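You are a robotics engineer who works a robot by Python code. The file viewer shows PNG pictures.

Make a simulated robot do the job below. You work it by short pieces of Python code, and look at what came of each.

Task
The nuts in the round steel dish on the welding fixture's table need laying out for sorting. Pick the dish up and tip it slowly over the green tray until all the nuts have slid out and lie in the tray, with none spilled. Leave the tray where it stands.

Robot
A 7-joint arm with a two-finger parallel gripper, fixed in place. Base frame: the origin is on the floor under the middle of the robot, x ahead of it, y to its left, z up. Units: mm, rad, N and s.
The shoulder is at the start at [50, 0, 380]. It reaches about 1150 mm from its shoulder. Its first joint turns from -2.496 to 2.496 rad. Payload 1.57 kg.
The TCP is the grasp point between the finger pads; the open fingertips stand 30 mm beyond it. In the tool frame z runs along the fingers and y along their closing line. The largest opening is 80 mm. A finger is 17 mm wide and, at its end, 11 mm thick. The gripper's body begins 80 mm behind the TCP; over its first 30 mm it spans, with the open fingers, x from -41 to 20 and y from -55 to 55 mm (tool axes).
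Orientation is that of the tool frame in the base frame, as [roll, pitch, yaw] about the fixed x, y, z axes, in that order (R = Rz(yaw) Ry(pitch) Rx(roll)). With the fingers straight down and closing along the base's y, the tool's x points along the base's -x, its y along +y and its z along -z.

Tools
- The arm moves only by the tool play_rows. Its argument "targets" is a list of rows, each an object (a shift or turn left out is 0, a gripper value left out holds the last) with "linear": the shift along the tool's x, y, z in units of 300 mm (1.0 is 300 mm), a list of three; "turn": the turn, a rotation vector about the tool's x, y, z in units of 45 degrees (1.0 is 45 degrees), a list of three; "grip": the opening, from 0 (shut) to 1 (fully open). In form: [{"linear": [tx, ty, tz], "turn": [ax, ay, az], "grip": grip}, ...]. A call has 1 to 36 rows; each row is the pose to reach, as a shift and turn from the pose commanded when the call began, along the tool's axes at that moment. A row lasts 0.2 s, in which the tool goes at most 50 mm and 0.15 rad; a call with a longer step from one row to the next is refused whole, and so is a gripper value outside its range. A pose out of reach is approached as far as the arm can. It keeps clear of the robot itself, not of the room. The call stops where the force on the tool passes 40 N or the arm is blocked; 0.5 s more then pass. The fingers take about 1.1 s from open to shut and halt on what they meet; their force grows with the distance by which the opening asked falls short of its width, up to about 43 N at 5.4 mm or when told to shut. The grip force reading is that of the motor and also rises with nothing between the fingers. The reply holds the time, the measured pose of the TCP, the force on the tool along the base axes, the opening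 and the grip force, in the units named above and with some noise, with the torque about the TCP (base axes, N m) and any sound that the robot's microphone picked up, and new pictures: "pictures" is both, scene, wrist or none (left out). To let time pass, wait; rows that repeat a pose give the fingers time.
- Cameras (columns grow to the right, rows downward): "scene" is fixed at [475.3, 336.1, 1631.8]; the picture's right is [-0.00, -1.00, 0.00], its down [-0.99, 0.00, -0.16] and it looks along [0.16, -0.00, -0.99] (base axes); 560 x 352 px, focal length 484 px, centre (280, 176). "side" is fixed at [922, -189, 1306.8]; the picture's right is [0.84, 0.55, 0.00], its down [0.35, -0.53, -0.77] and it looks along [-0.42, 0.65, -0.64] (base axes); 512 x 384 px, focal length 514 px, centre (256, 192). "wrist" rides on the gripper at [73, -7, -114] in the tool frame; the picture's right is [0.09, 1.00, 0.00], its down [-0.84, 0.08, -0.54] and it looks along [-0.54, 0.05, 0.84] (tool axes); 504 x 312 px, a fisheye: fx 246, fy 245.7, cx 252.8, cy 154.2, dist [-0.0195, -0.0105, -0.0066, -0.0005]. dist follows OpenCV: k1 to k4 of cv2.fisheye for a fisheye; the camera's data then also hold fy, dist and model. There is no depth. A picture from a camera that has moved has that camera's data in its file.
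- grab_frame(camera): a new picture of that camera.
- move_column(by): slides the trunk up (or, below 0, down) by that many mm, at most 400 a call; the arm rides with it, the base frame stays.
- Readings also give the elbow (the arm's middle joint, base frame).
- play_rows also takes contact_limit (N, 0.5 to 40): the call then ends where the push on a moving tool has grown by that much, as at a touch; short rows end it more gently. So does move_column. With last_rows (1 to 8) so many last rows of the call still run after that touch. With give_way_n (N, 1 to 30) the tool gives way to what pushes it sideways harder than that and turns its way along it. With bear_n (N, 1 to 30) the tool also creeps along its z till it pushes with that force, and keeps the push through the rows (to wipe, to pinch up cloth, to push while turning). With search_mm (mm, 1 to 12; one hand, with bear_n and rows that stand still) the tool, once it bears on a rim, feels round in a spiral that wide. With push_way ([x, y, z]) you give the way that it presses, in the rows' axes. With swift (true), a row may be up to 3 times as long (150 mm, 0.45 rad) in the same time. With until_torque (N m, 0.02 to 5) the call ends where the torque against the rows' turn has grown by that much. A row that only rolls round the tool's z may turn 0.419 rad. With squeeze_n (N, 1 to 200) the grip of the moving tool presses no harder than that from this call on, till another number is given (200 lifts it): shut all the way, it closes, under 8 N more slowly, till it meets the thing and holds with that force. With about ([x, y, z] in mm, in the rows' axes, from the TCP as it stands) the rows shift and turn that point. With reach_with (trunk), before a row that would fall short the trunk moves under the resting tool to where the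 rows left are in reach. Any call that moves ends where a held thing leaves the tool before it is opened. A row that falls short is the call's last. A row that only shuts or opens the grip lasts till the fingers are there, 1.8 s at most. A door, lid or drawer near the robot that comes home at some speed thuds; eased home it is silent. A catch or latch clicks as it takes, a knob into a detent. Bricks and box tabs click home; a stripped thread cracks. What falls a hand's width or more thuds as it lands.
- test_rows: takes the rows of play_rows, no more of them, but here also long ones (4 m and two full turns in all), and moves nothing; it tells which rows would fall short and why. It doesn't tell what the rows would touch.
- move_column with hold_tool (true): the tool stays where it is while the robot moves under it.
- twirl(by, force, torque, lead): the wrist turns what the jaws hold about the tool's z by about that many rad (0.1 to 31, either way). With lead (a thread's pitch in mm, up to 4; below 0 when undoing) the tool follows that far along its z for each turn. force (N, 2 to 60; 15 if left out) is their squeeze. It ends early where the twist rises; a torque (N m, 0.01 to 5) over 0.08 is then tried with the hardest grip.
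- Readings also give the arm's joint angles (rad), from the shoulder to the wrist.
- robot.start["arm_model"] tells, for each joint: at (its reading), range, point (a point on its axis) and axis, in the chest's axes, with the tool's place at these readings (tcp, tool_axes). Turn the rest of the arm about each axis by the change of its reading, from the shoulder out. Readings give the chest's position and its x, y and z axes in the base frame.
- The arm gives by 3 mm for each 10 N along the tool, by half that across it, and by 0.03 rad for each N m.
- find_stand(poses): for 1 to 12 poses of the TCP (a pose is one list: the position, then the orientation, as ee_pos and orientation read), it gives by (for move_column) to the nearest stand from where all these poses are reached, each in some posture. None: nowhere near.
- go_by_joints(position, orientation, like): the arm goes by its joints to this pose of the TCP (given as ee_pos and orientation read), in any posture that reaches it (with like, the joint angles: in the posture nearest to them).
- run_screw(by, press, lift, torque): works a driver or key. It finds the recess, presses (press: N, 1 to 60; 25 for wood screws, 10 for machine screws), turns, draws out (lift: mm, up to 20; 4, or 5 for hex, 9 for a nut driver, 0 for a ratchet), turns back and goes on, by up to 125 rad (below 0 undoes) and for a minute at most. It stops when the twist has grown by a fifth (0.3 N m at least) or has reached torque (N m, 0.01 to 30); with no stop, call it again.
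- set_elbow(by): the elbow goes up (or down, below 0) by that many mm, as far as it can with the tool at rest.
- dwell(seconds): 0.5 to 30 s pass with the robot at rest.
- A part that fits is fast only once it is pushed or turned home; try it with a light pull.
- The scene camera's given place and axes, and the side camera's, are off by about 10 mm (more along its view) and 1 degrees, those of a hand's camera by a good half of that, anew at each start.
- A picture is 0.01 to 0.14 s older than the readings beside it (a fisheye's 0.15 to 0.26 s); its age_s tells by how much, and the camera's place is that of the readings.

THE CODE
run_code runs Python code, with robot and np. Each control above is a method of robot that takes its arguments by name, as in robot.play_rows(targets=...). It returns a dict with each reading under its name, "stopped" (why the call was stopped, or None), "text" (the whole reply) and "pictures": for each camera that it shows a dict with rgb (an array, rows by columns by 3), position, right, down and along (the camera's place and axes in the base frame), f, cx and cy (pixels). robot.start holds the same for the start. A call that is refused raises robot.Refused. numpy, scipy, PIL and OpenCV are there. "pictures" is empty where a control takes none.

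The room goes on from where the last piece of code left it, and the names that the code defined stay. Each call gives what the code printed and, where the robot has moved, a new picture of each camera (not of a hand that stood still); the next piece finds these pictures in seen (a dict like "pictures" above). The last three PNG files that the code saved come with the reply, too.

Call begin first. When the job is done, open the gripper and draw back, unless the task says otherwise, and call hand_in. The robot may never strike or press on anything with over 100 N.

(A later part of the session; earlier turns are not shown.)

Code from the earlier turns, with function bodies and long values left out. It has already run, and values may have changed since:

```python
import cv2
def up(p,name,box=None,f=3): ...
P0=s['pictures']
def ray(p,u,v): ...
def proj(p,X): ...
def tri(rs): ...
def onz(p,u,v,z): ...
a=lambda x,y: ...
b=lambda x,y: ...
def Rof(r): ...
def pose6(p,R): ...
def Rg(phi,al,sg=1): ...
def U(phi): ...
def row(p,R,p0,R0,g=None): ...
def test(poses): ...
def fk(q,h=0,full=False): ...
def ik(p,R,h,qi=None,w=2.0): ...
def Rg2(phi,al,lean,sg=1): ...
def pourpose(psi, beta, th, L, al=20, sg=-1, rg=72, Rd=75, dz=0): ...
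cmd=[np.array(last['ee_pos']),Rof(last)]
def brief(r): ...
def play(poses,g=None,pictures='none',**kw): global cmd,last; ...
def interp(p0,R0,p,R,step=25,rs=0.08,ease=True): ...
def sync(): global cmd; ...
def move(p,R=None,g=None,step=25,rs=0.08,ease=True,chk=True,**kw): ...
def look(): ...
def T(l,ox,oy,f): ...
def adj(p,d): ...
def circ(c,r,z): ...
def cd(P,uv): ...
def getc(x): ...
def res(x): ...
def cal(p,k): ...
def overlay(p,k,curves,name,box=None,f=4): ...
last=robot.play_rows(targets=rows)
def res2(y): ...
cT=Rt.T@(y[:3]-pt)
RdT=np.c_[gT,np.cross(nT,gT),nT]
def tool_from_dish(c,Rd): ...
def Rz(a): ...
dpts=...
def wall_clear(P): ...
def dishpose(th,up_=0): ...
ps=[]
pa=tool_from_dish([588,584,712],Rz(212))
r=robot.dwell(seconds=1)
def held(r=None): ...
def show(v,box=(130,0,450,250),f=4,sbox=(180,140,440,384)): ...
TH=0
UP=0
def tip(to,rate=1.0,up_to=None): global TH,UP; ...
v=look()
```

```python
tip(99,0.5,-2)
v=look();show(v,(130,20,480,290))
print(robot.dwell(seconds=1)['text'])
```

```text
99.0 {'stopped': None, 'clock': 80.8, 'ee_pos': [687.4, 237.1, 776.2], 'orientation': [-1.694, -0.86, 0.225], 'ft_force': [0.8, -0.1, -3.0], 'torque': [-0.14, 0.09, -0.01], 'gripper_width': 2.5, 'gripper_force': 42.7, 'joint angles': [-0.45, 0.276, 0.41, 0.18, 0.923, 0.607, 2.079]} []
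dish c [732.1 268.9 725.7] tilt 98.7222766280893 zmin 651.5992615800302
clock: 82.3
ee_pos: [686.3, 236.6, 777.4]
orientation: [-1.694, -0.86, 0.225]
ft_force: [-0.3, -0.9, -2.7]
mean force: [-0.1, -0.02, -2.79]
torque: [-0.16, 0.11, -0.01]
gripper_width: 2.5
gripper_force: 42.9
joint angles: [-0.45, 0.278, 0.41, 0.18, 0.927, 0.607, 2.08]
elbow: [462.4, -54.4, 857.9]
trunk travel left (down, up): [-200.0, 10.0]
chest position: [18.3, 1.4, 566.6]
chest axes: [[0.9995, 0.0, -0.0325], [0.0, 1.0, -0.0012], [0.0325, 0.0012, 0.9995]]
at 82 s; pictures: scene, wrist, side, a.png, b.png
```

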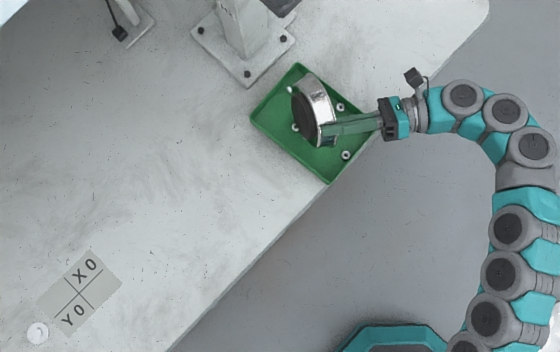

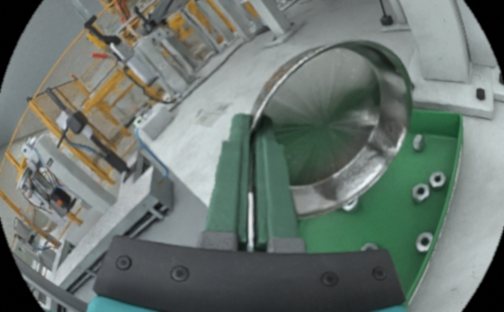

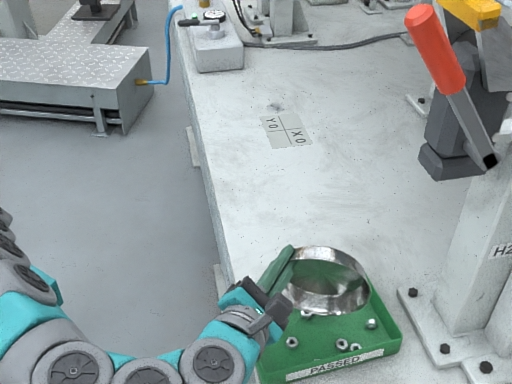

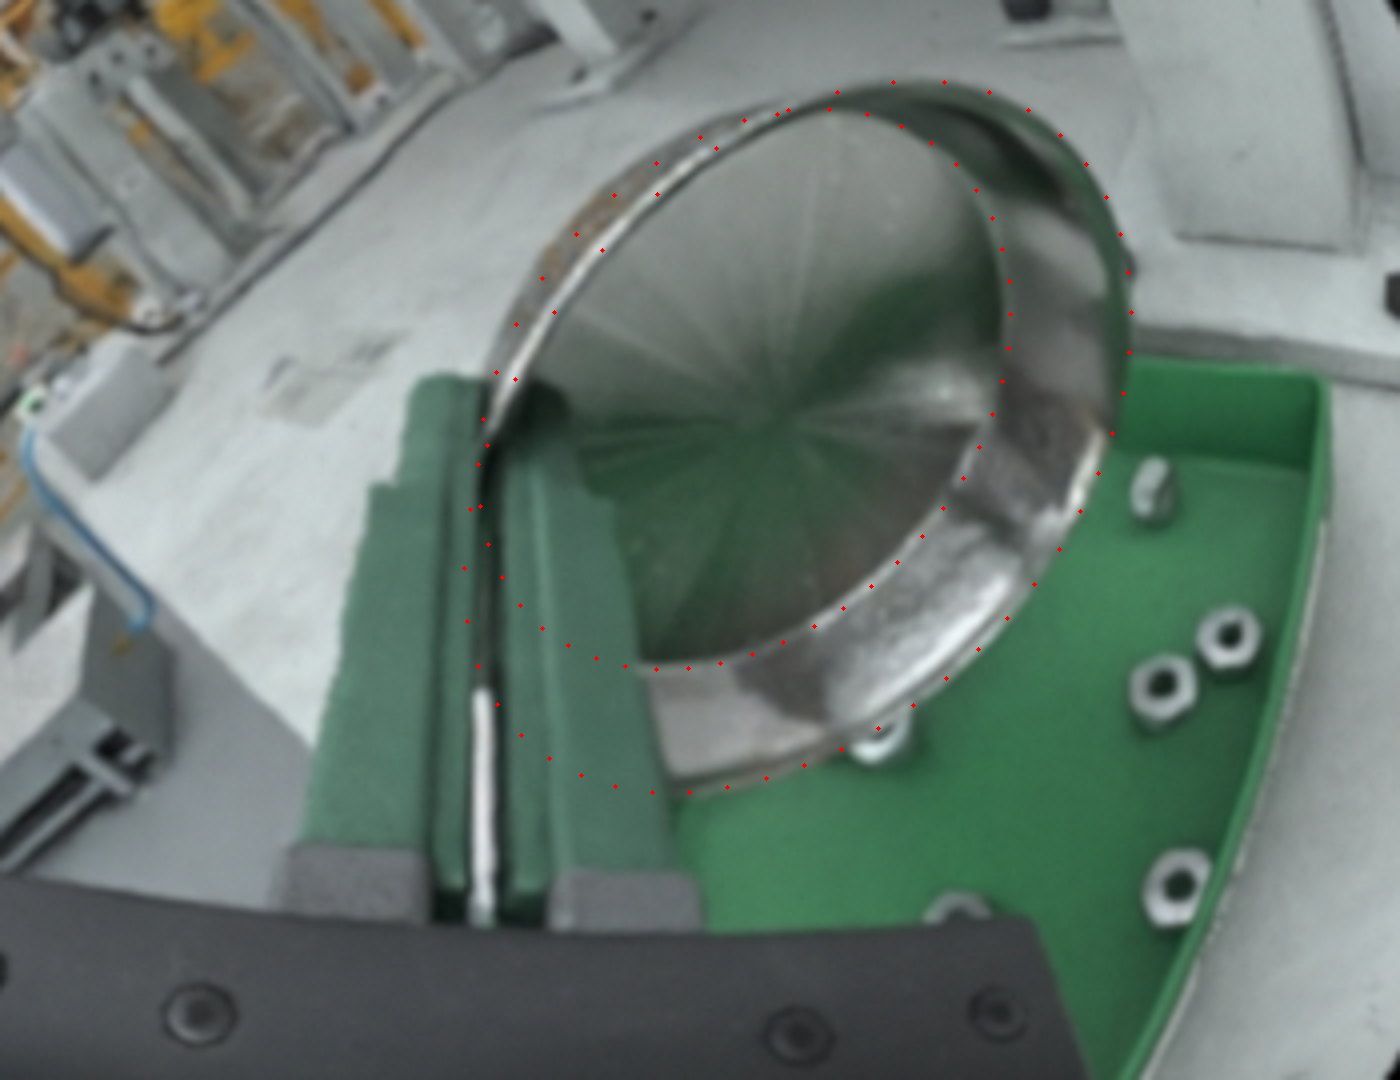

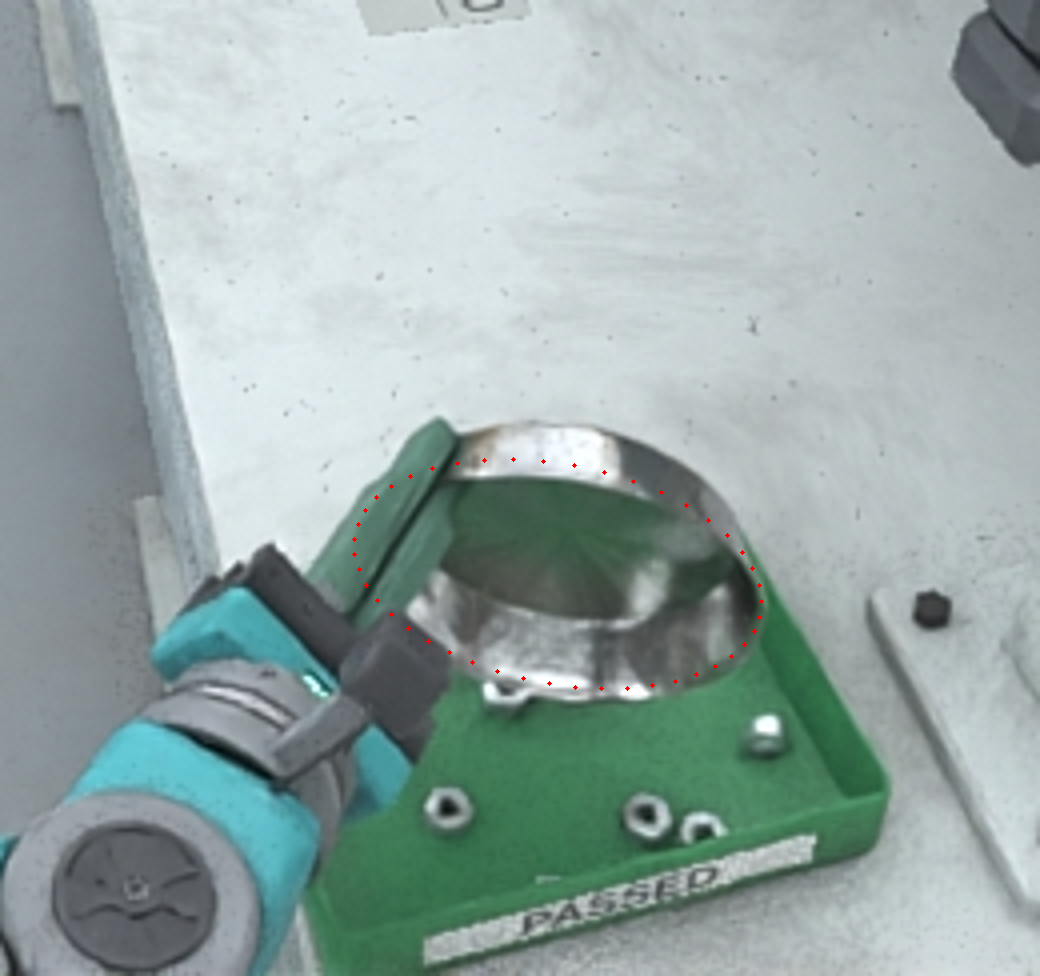

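```python
tip(90,1.0,18)
tip(0,2.5,5)
pb=tool_from_dish([587.3,589.7,715],Rz(212))
move(*pb,step=18,rs=0.06)
v=look()
p=robot.grab_frame(camera='side')['pictures']['side'];up(p,'a.png',(220,245,420,384),7)
p=robot.grab_frame(camera='scene')['pictures']['scene'];up(p,'b.png',(235,50,395,195),8)
```

```text
90.0 {'stopped': None, 'clock': 84.9, 'ee_pos': [680.7, 255.5, 798.7], 'orientation': [-1.933, -0.859, 0.399], 'ft_force': [0.8, -0.6, -3.8], 'torque': [-0.14, 0.14, 0.02], 'gripper_width': 2.5, 'gripper_force': 43.4, 'joint angles': [-0.41, 0.251, 0.337, 0.182, 0.852, 0.581, 2.14]} []
0.0 {'stopped': None, 'clock': 93.4, 'ee_pos': [648.2, 346.7, 724.3], 'orientation': [2.817, 0.023, 1.205], 'ft_force': [0.0, -0.7, -2.9], 'torque': [0.06, 0.2, 0.02], 'gripper_width': 2.5, 'gripper_force': 43.1, 'joint angles': [-0.354, 0.253, -0.188, 0.103, -0.031, 0.583, 2.571]} []
{'stopped': None, 'clock': 99.3, 'ee_pos': [523.3, 549.2, 723.0], 'orientation': [2.818, 0.026, 2.198], 'ft_force': [0.1, 1.0, -2.8], 'torque': [-0.11, 0.2, 0.02], 'gripper_width': 2.5, 'gripper_force': 43.1, 'joint angles': [-0.452, 0.265, -0.276, 0.066, 0.234, 0.552, 1.927]} err [-1.  -1.2  1.8] [ 0.1  0.1 -0.2]
at 100 s; pictures: scene, wrist, side, a.png, b.png
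```

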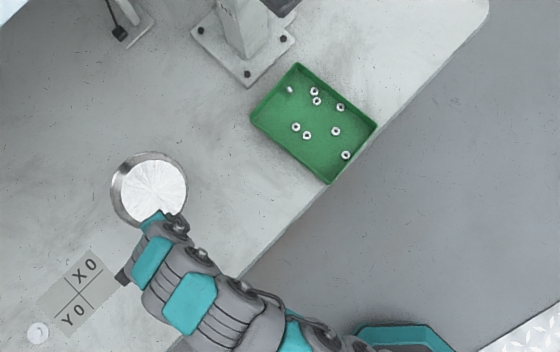

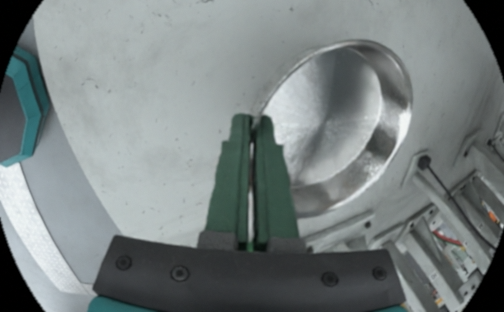

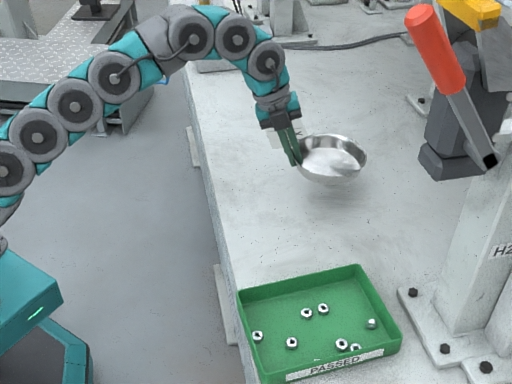

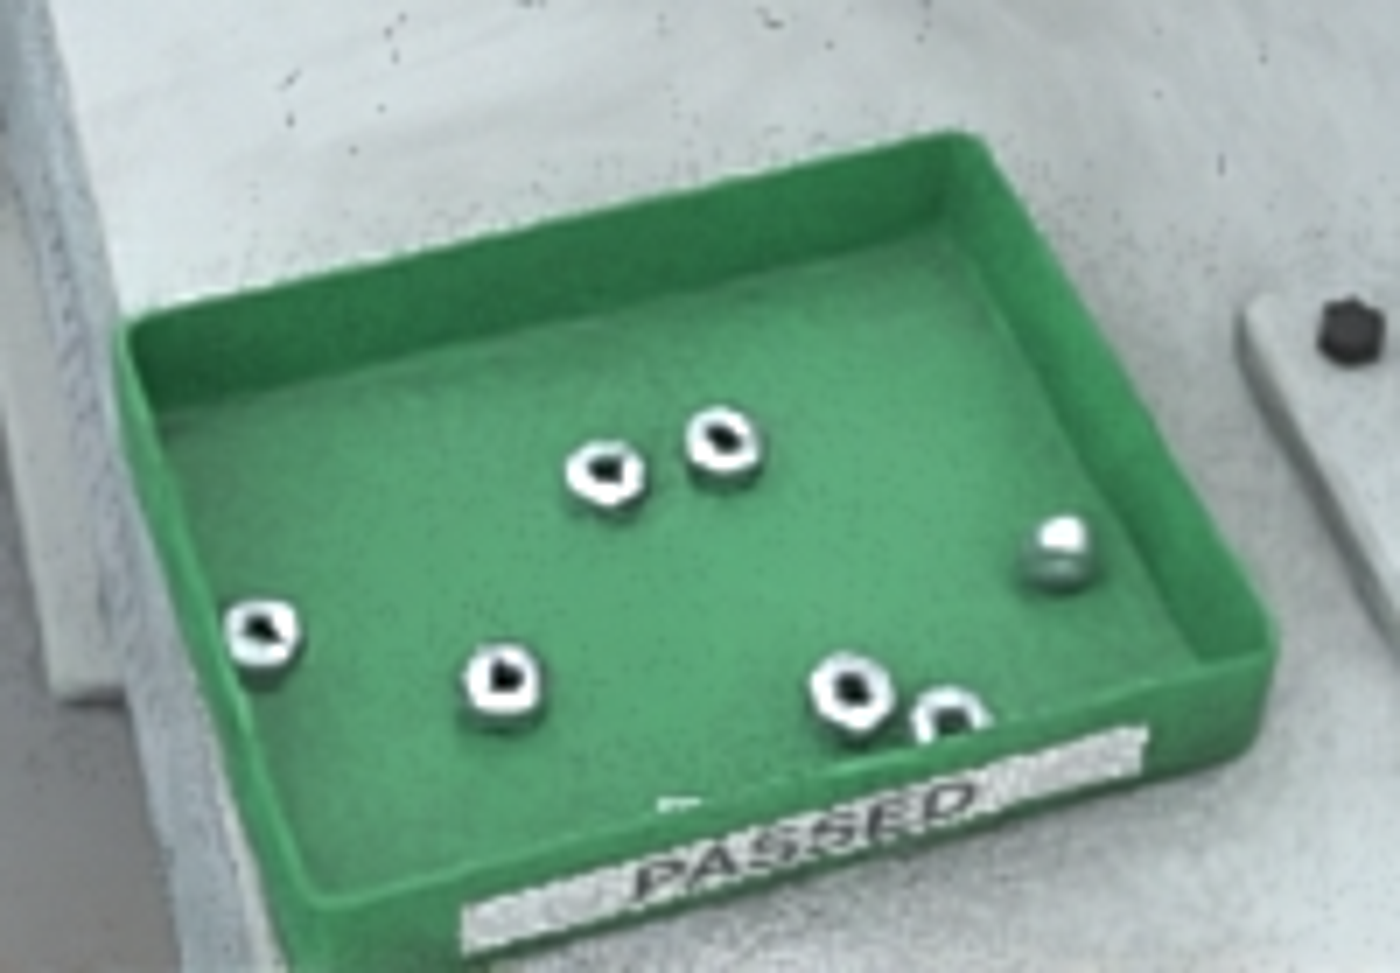

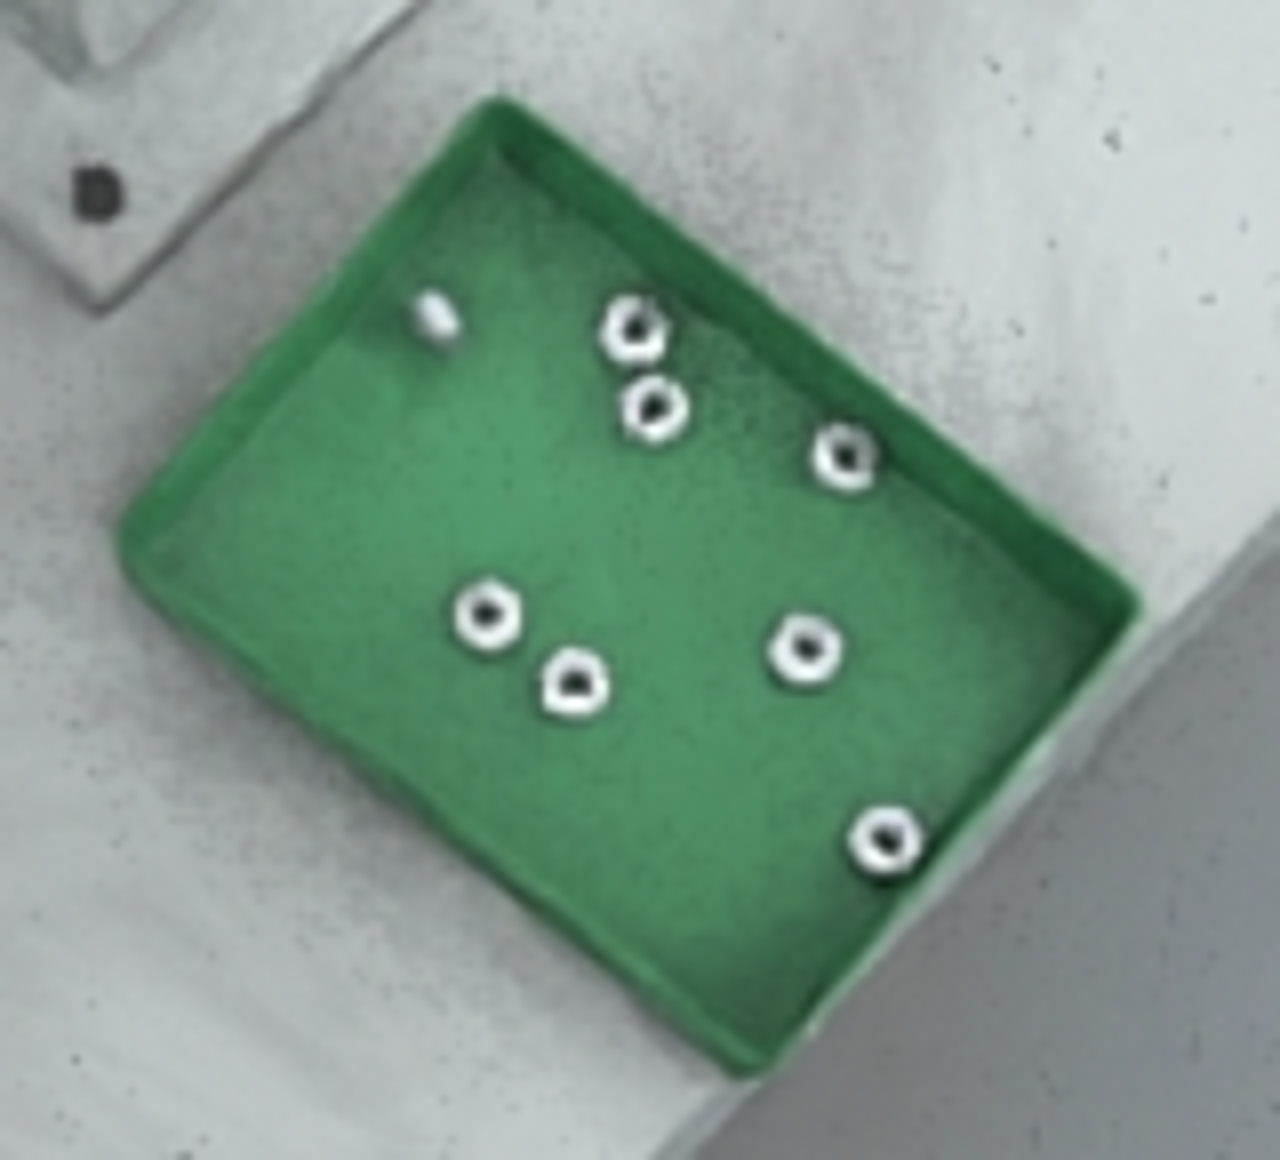

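```python
move(*tool_from_dish([587.3,589.7,664],Rz(212)),step=8)
print(robot.dwell(seconds=1)['mean force'])
move(*tool_from_dish([587.3,589.7,651],Rz(212)),step=1,ease=False,contact_limit=3)
r=robot.dwell(seconds=1);print(r['text']);print(held(r)[0])
```

```text
{'stopped': None, 'clock': 102.1, 'ee_pos': [522.8, 550.3, 672.3], 'orientation': [2.817, 0.027, 2.202], 'ft_force': [1.1, -0.2, -2.7], 'torque': [-0.12, 0.22, 0.0], 'gripper_width': 2.5, 'gripper_force': 42.9, 'joint angles': [-0.459, 0.248, -0.295, 0.133, 0.274, 0.478, 1.899]} err [-1.5 -0.1  2.1] [ 0.1  0.  -0. ]
[-0.15, 0.24, -2.85]
STOPPED clock: 106.1
ee_pos: [525.1, 546.5, 664.4]
orientation: [2.809, 0.029, 2.197]
ft_force: [-0.2, -1.2, -2.4]
torque: [-0.04, 0.14, 0.01]
gripper_width: 2.5
gripper_force: 42.7
joint angles: [-0.461, 0.241, -0.298, 0.15, 0.283, 0.461, 1.892]
elbow: [276.8, 310.2, 933.2]
joints allow a turn about the tool's z of: [1.047, -5.061]
trunk travel left (down, up): [-199.0, 11.0]
chest position: [17.3, 2.4, 567.5]
chest axes: [[0.9995, -0.0001, -0.0311], [0.0, 1.0, -0.0036], [0.0311, 0.0036, 0.9995]]
stopped in row 12: the force on the tool changed by as much as was asked; the commanded pose now lies on the row's line, as far along as the tool got
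{'stopped': "stopped in row 12: the force on the tool changed by as much as was asked; the commanded pose now lies on the row's line, as far along as the tool got", 'clock': 106.1, 'ee_pos': [525.1, 546.5, 664.4], 'orientation': [2.809, 0.029, 2.197], 'ft_force': [-0.2, -1.2, -2.4], 'torque': [-0.04, 0.14, 0.01], 'gripper_width': 2.5, 'gripper_force': 42.7, 'joint angles': [-0.461, 0.241, -0.298, 0.15, 0.283, 0.461, 1.892]} err [ 0.8 -3.9  7.2] [ 0.2 -0.4 -0.3]
clock: 107.1
ee_pos: [525.1, 546.5, 664.4]
orientation: [2.809, 0.029, 2.197]
ft_force: [0.1, -0.3, -1.9]
mean force: [0.1, -0.05, -2.61]
torque: [-0.09, 0.17, 0.01]
gripper_width: 2.5
gripper_force: 43.0
joint angles: [-0.461, 0.241, -0.298, 0.15, 0.283, 0.461, 1.89]
elbow: [276.8, 310.2, 933.2]
trunk travel left (down, up): [-199.0, 11.0]
chest position: [17.3, 2.4, 567.5]
chest axes: [[0.9995, -0.0001, -0.0312], [0.0, 1.0, -0.0036], [0.0312, 0.0036, 0.9995]]
[588.3 585.6 658.8]
at 107 s; pictures: scene, wrist, side
```

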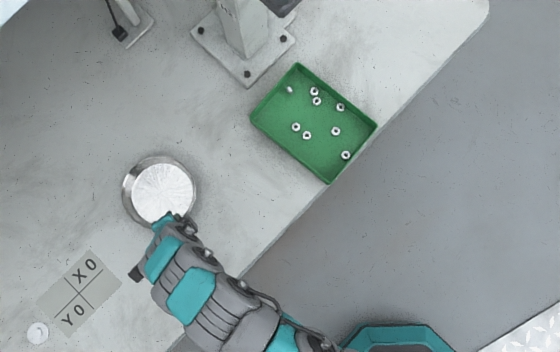

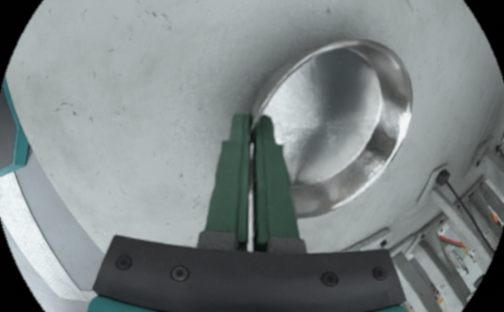

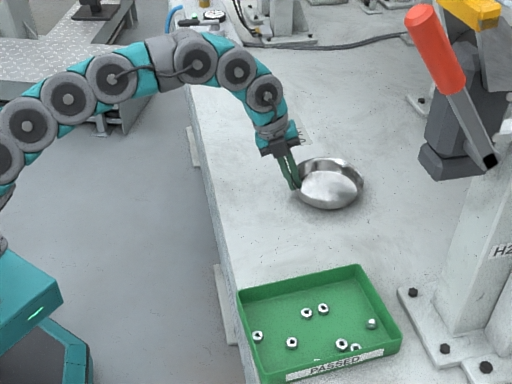

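```python
move(cmd[0]+[0,0,-2],None,step=0.7,ease=False)
r=robot.dwell(seconds=1);print(r['mean force'],r['torque'],held(r)[0])
```

```text
{'stopped': None, 'clock': 107.8, 'ee_pos': [525.2, 546.2, 664.2], 'orientation': [2.806, 0.021, 2.196], 'ft_force': [-2.1, 0.1, 0.2], 'torque': [0.12, 0.17, 0.15], 'gripper_width': 2.5, 'gripper_force': 42.9, 'joint angles': [-0.463, 0.239, -0.295, 0.155, 0.291, 0.456, 1.883]} err [ 0.1 -0.3  1.8] [ 0.5  0.1 -0.1]
[-1.89, 0.39, 1.56] [0.21, 0.16, 0.13] [588.4 585.2 658.7]
at 109 s; pictures: scene, wrist, side
```

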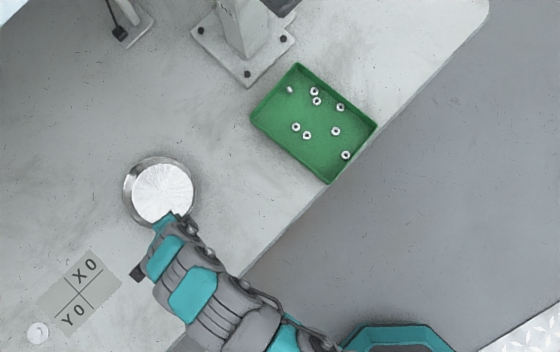

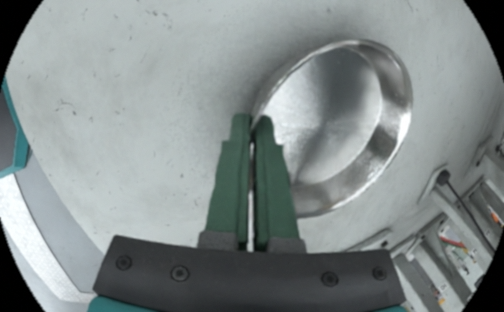

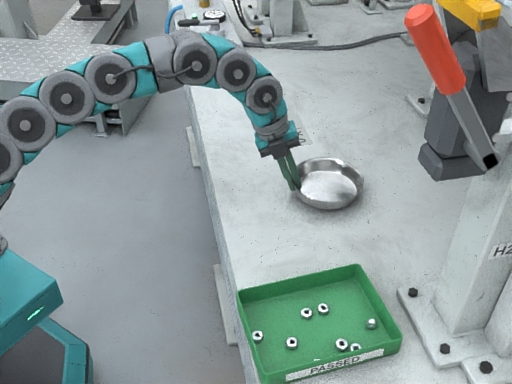

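```python
p0,R0=cmd
last=robot.play_rows(targets=[row(p0,R0,p0,R0,g/80) for g in [4,8,12,16,18,18]]);print(brief(last))
move(cmd[0]-cmd[1][:,2]*45,None,step=5,ease=False,contact_limit=4)
if not last['stopped']:
    move(cmd[0]-cmd[1][:,2]*40,None,step=12)
    move((430,400,810),Rg(215,20,-1),g=1.0,step=25)
    move((430,120,830),Rg(200,20,-1),g=1.0,step=30)
robot.dwell(seconds=2)
p=robot.grab_frame(camera='side')['pictures']['side'];up(p,'a.png',(212,130,512,384),4)
p=robot.grab_frame(camera='scene')['pictures']['scene'];up(p,'b.png',(100,30,400,260),4)
def gm(p):
    a=p['rgb'].astype(int);m=((a[...,1]-a[...,0]>30)&(a[...,1]-a[...,2]>18))[50:195,235:395]
    r_=cv2.minAreaRect(np.argwhere(m)[:,::-1].astype(np.float32));return r_
print(gm(P0['scene']),gm(p))
```

```text
{'stopped': None, 'clock': 111.7, 'ee_pos': [526.4, 544.4, 664.0], 'orientation': [2.808, 0.02, 2.19], 'ft_force': [0.2, -1.0, 0.1], 'torque': [0.02, 0.0, 0.01], 'gripper_width': 20.6, 'gripper_force': 0.1, 'joint angles': [-0.463, 0.239, -0.293, 0.155, 0.291, 0.456, 1.883]}
{'stopped': None, 'clock': 114.0, 'ee_pos': [512.7, 538.1, 704.0], 'orientation': [2.81, 0.019, 2.192], 'ft_force': [0.3, 0.3, -0.7], 'torque': [-0.03, -0.02, -0.05], 'gripper_width': 17.8, 'gripper_force': 0.0, 'joint angles': [-0.469, 0.225, -0.283, 0.141, 0.295, 0.489, 1.887]} err [ 0.2 -0.8 -0.9] [ 0.4  0.4 -0.3]
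{'stopped': None, 'clock': 115.5, 'ee_pos': [502.9, 532.3, 742.0], 'orientation': [2.81, 0.019, 2.192], 'ft_force': [0.6, -0.8, -0.4], 'torque': [0.0, 0.0, 0.02], 'gripper_width': 17.8, 'gripper_force': 0.0, 'joint angles': [-0.475, 0.218, -0.269, 0.119, 0.288, 0.525, 1.895]} err [ 1.7  0.2 -0.7] [ 0.4  0.4 -0.3]
{'stopped': None, 'clock': 117.9, 'ee_pos': [430.7, 402.1, 810.1], 'orientation': [2.793, -0.006, 2.179], 'ft_force': [-0.8, -0.2, 1.1], 'torque': [-0.04, -0.02, -0.03], 'gripper_width': 80.0, 'gripper_force': 0.1, 'joint angles': [-0.536, 0.051, -0.213, 0.29, 0.389, 0.475, 1.665]} err [0.7 2.1 0.1] [ 0.3  0.2 -0.2]
{'stopped': None, 'clock': 121.8, 'ee_pos': [429.8, 120.1, 828.1], 'orientation': [2.789, -0.007, 1.921], 'ft_force': [-0.4, -0.5, 0.2], 'torque': [0.02, 0.01, 0.03], 'gripper_width': 80.0, 'gripper_force': 0.0, 'joint angles': [-0.271, -0.084, -0.028, 0.417, 0.086, 0.449, 1.485]} err [-0.2  0.1 -1.9] [ 0.4 -0.1  0.1]
((77.5849380493164, 71.86007690429688), (107.42477416992188, 78.69740295410156), 38.85337448120117) ((77.82203674316406, 71.67588806152344), (107.14398956298828, 79.40533447265625), 39.42780303955078)
at 124 s; pictures: scene, wrist, side, a.png, b.png
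```

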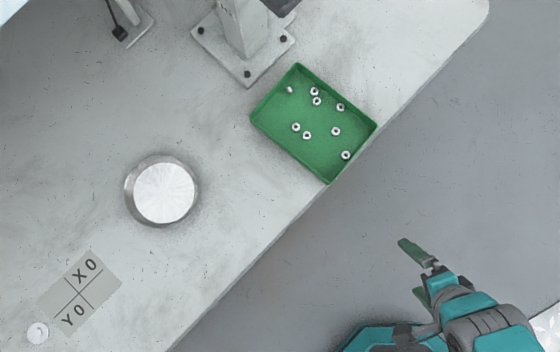

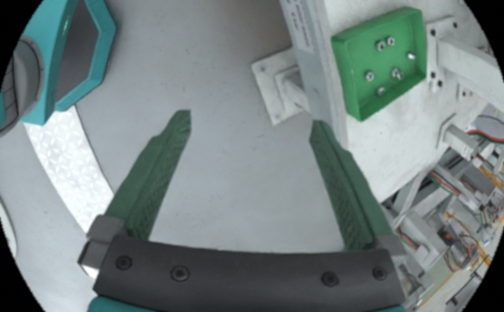

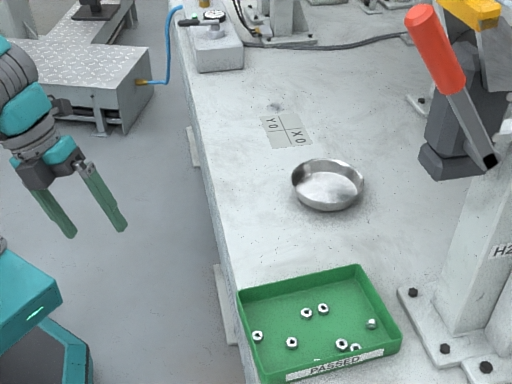

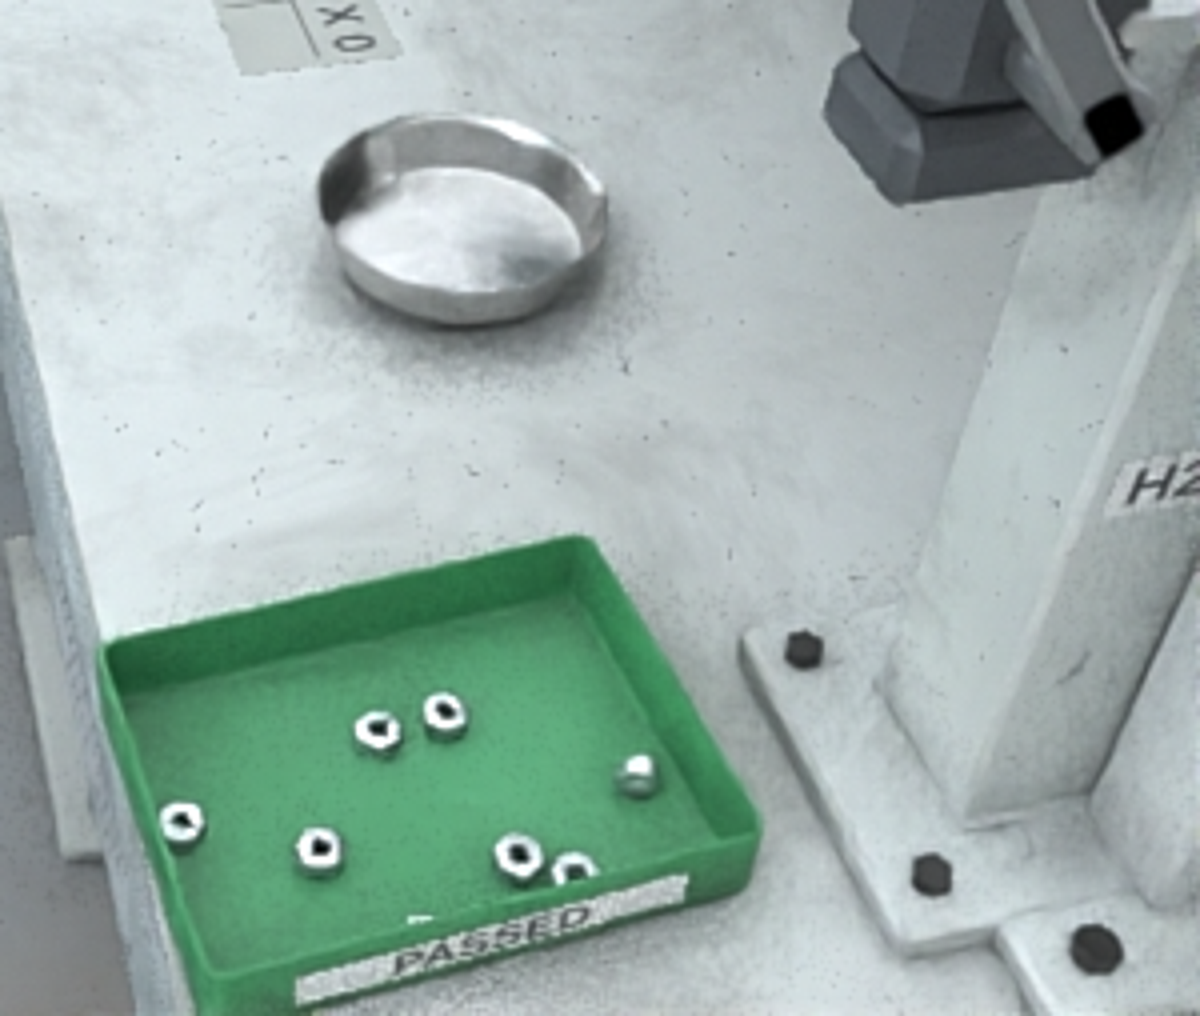

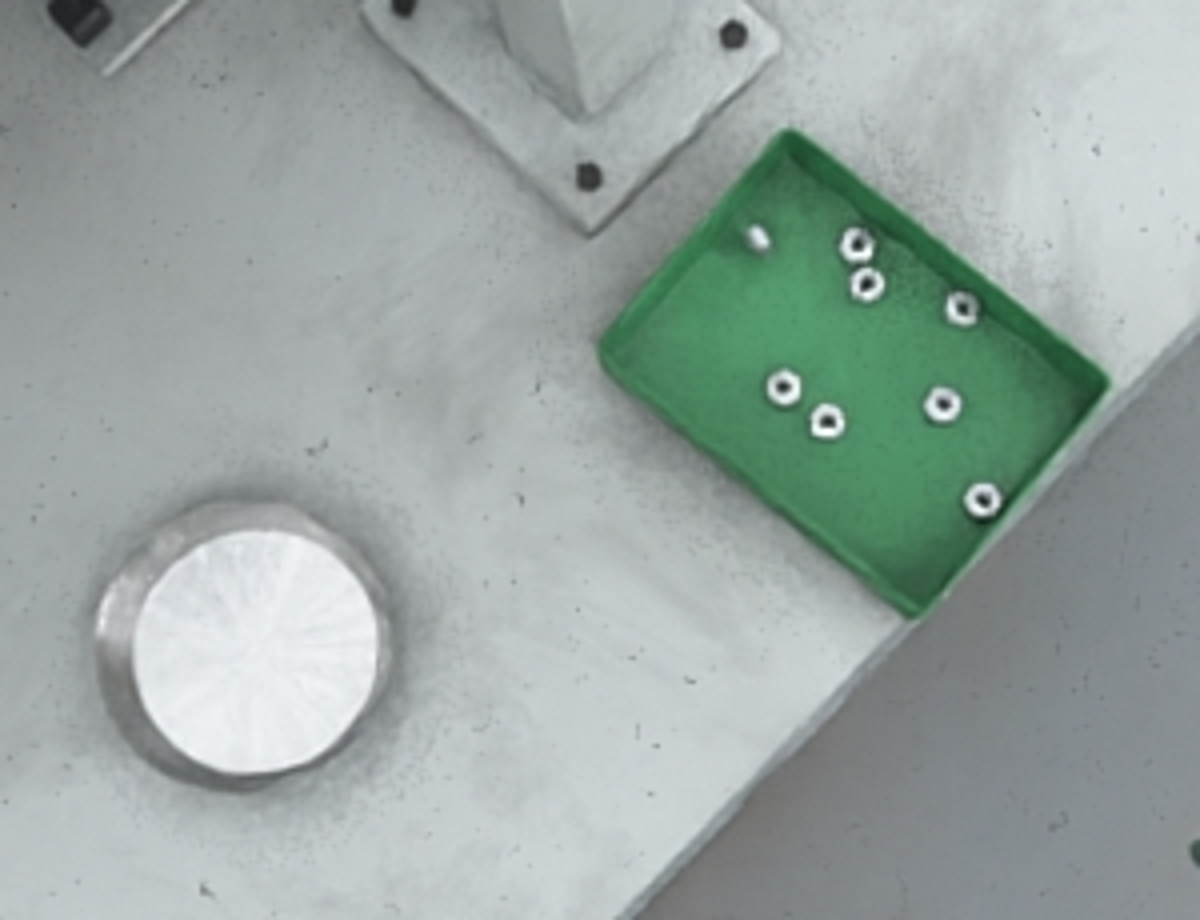

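Request:
hand_in()

```text
Handed in.
```

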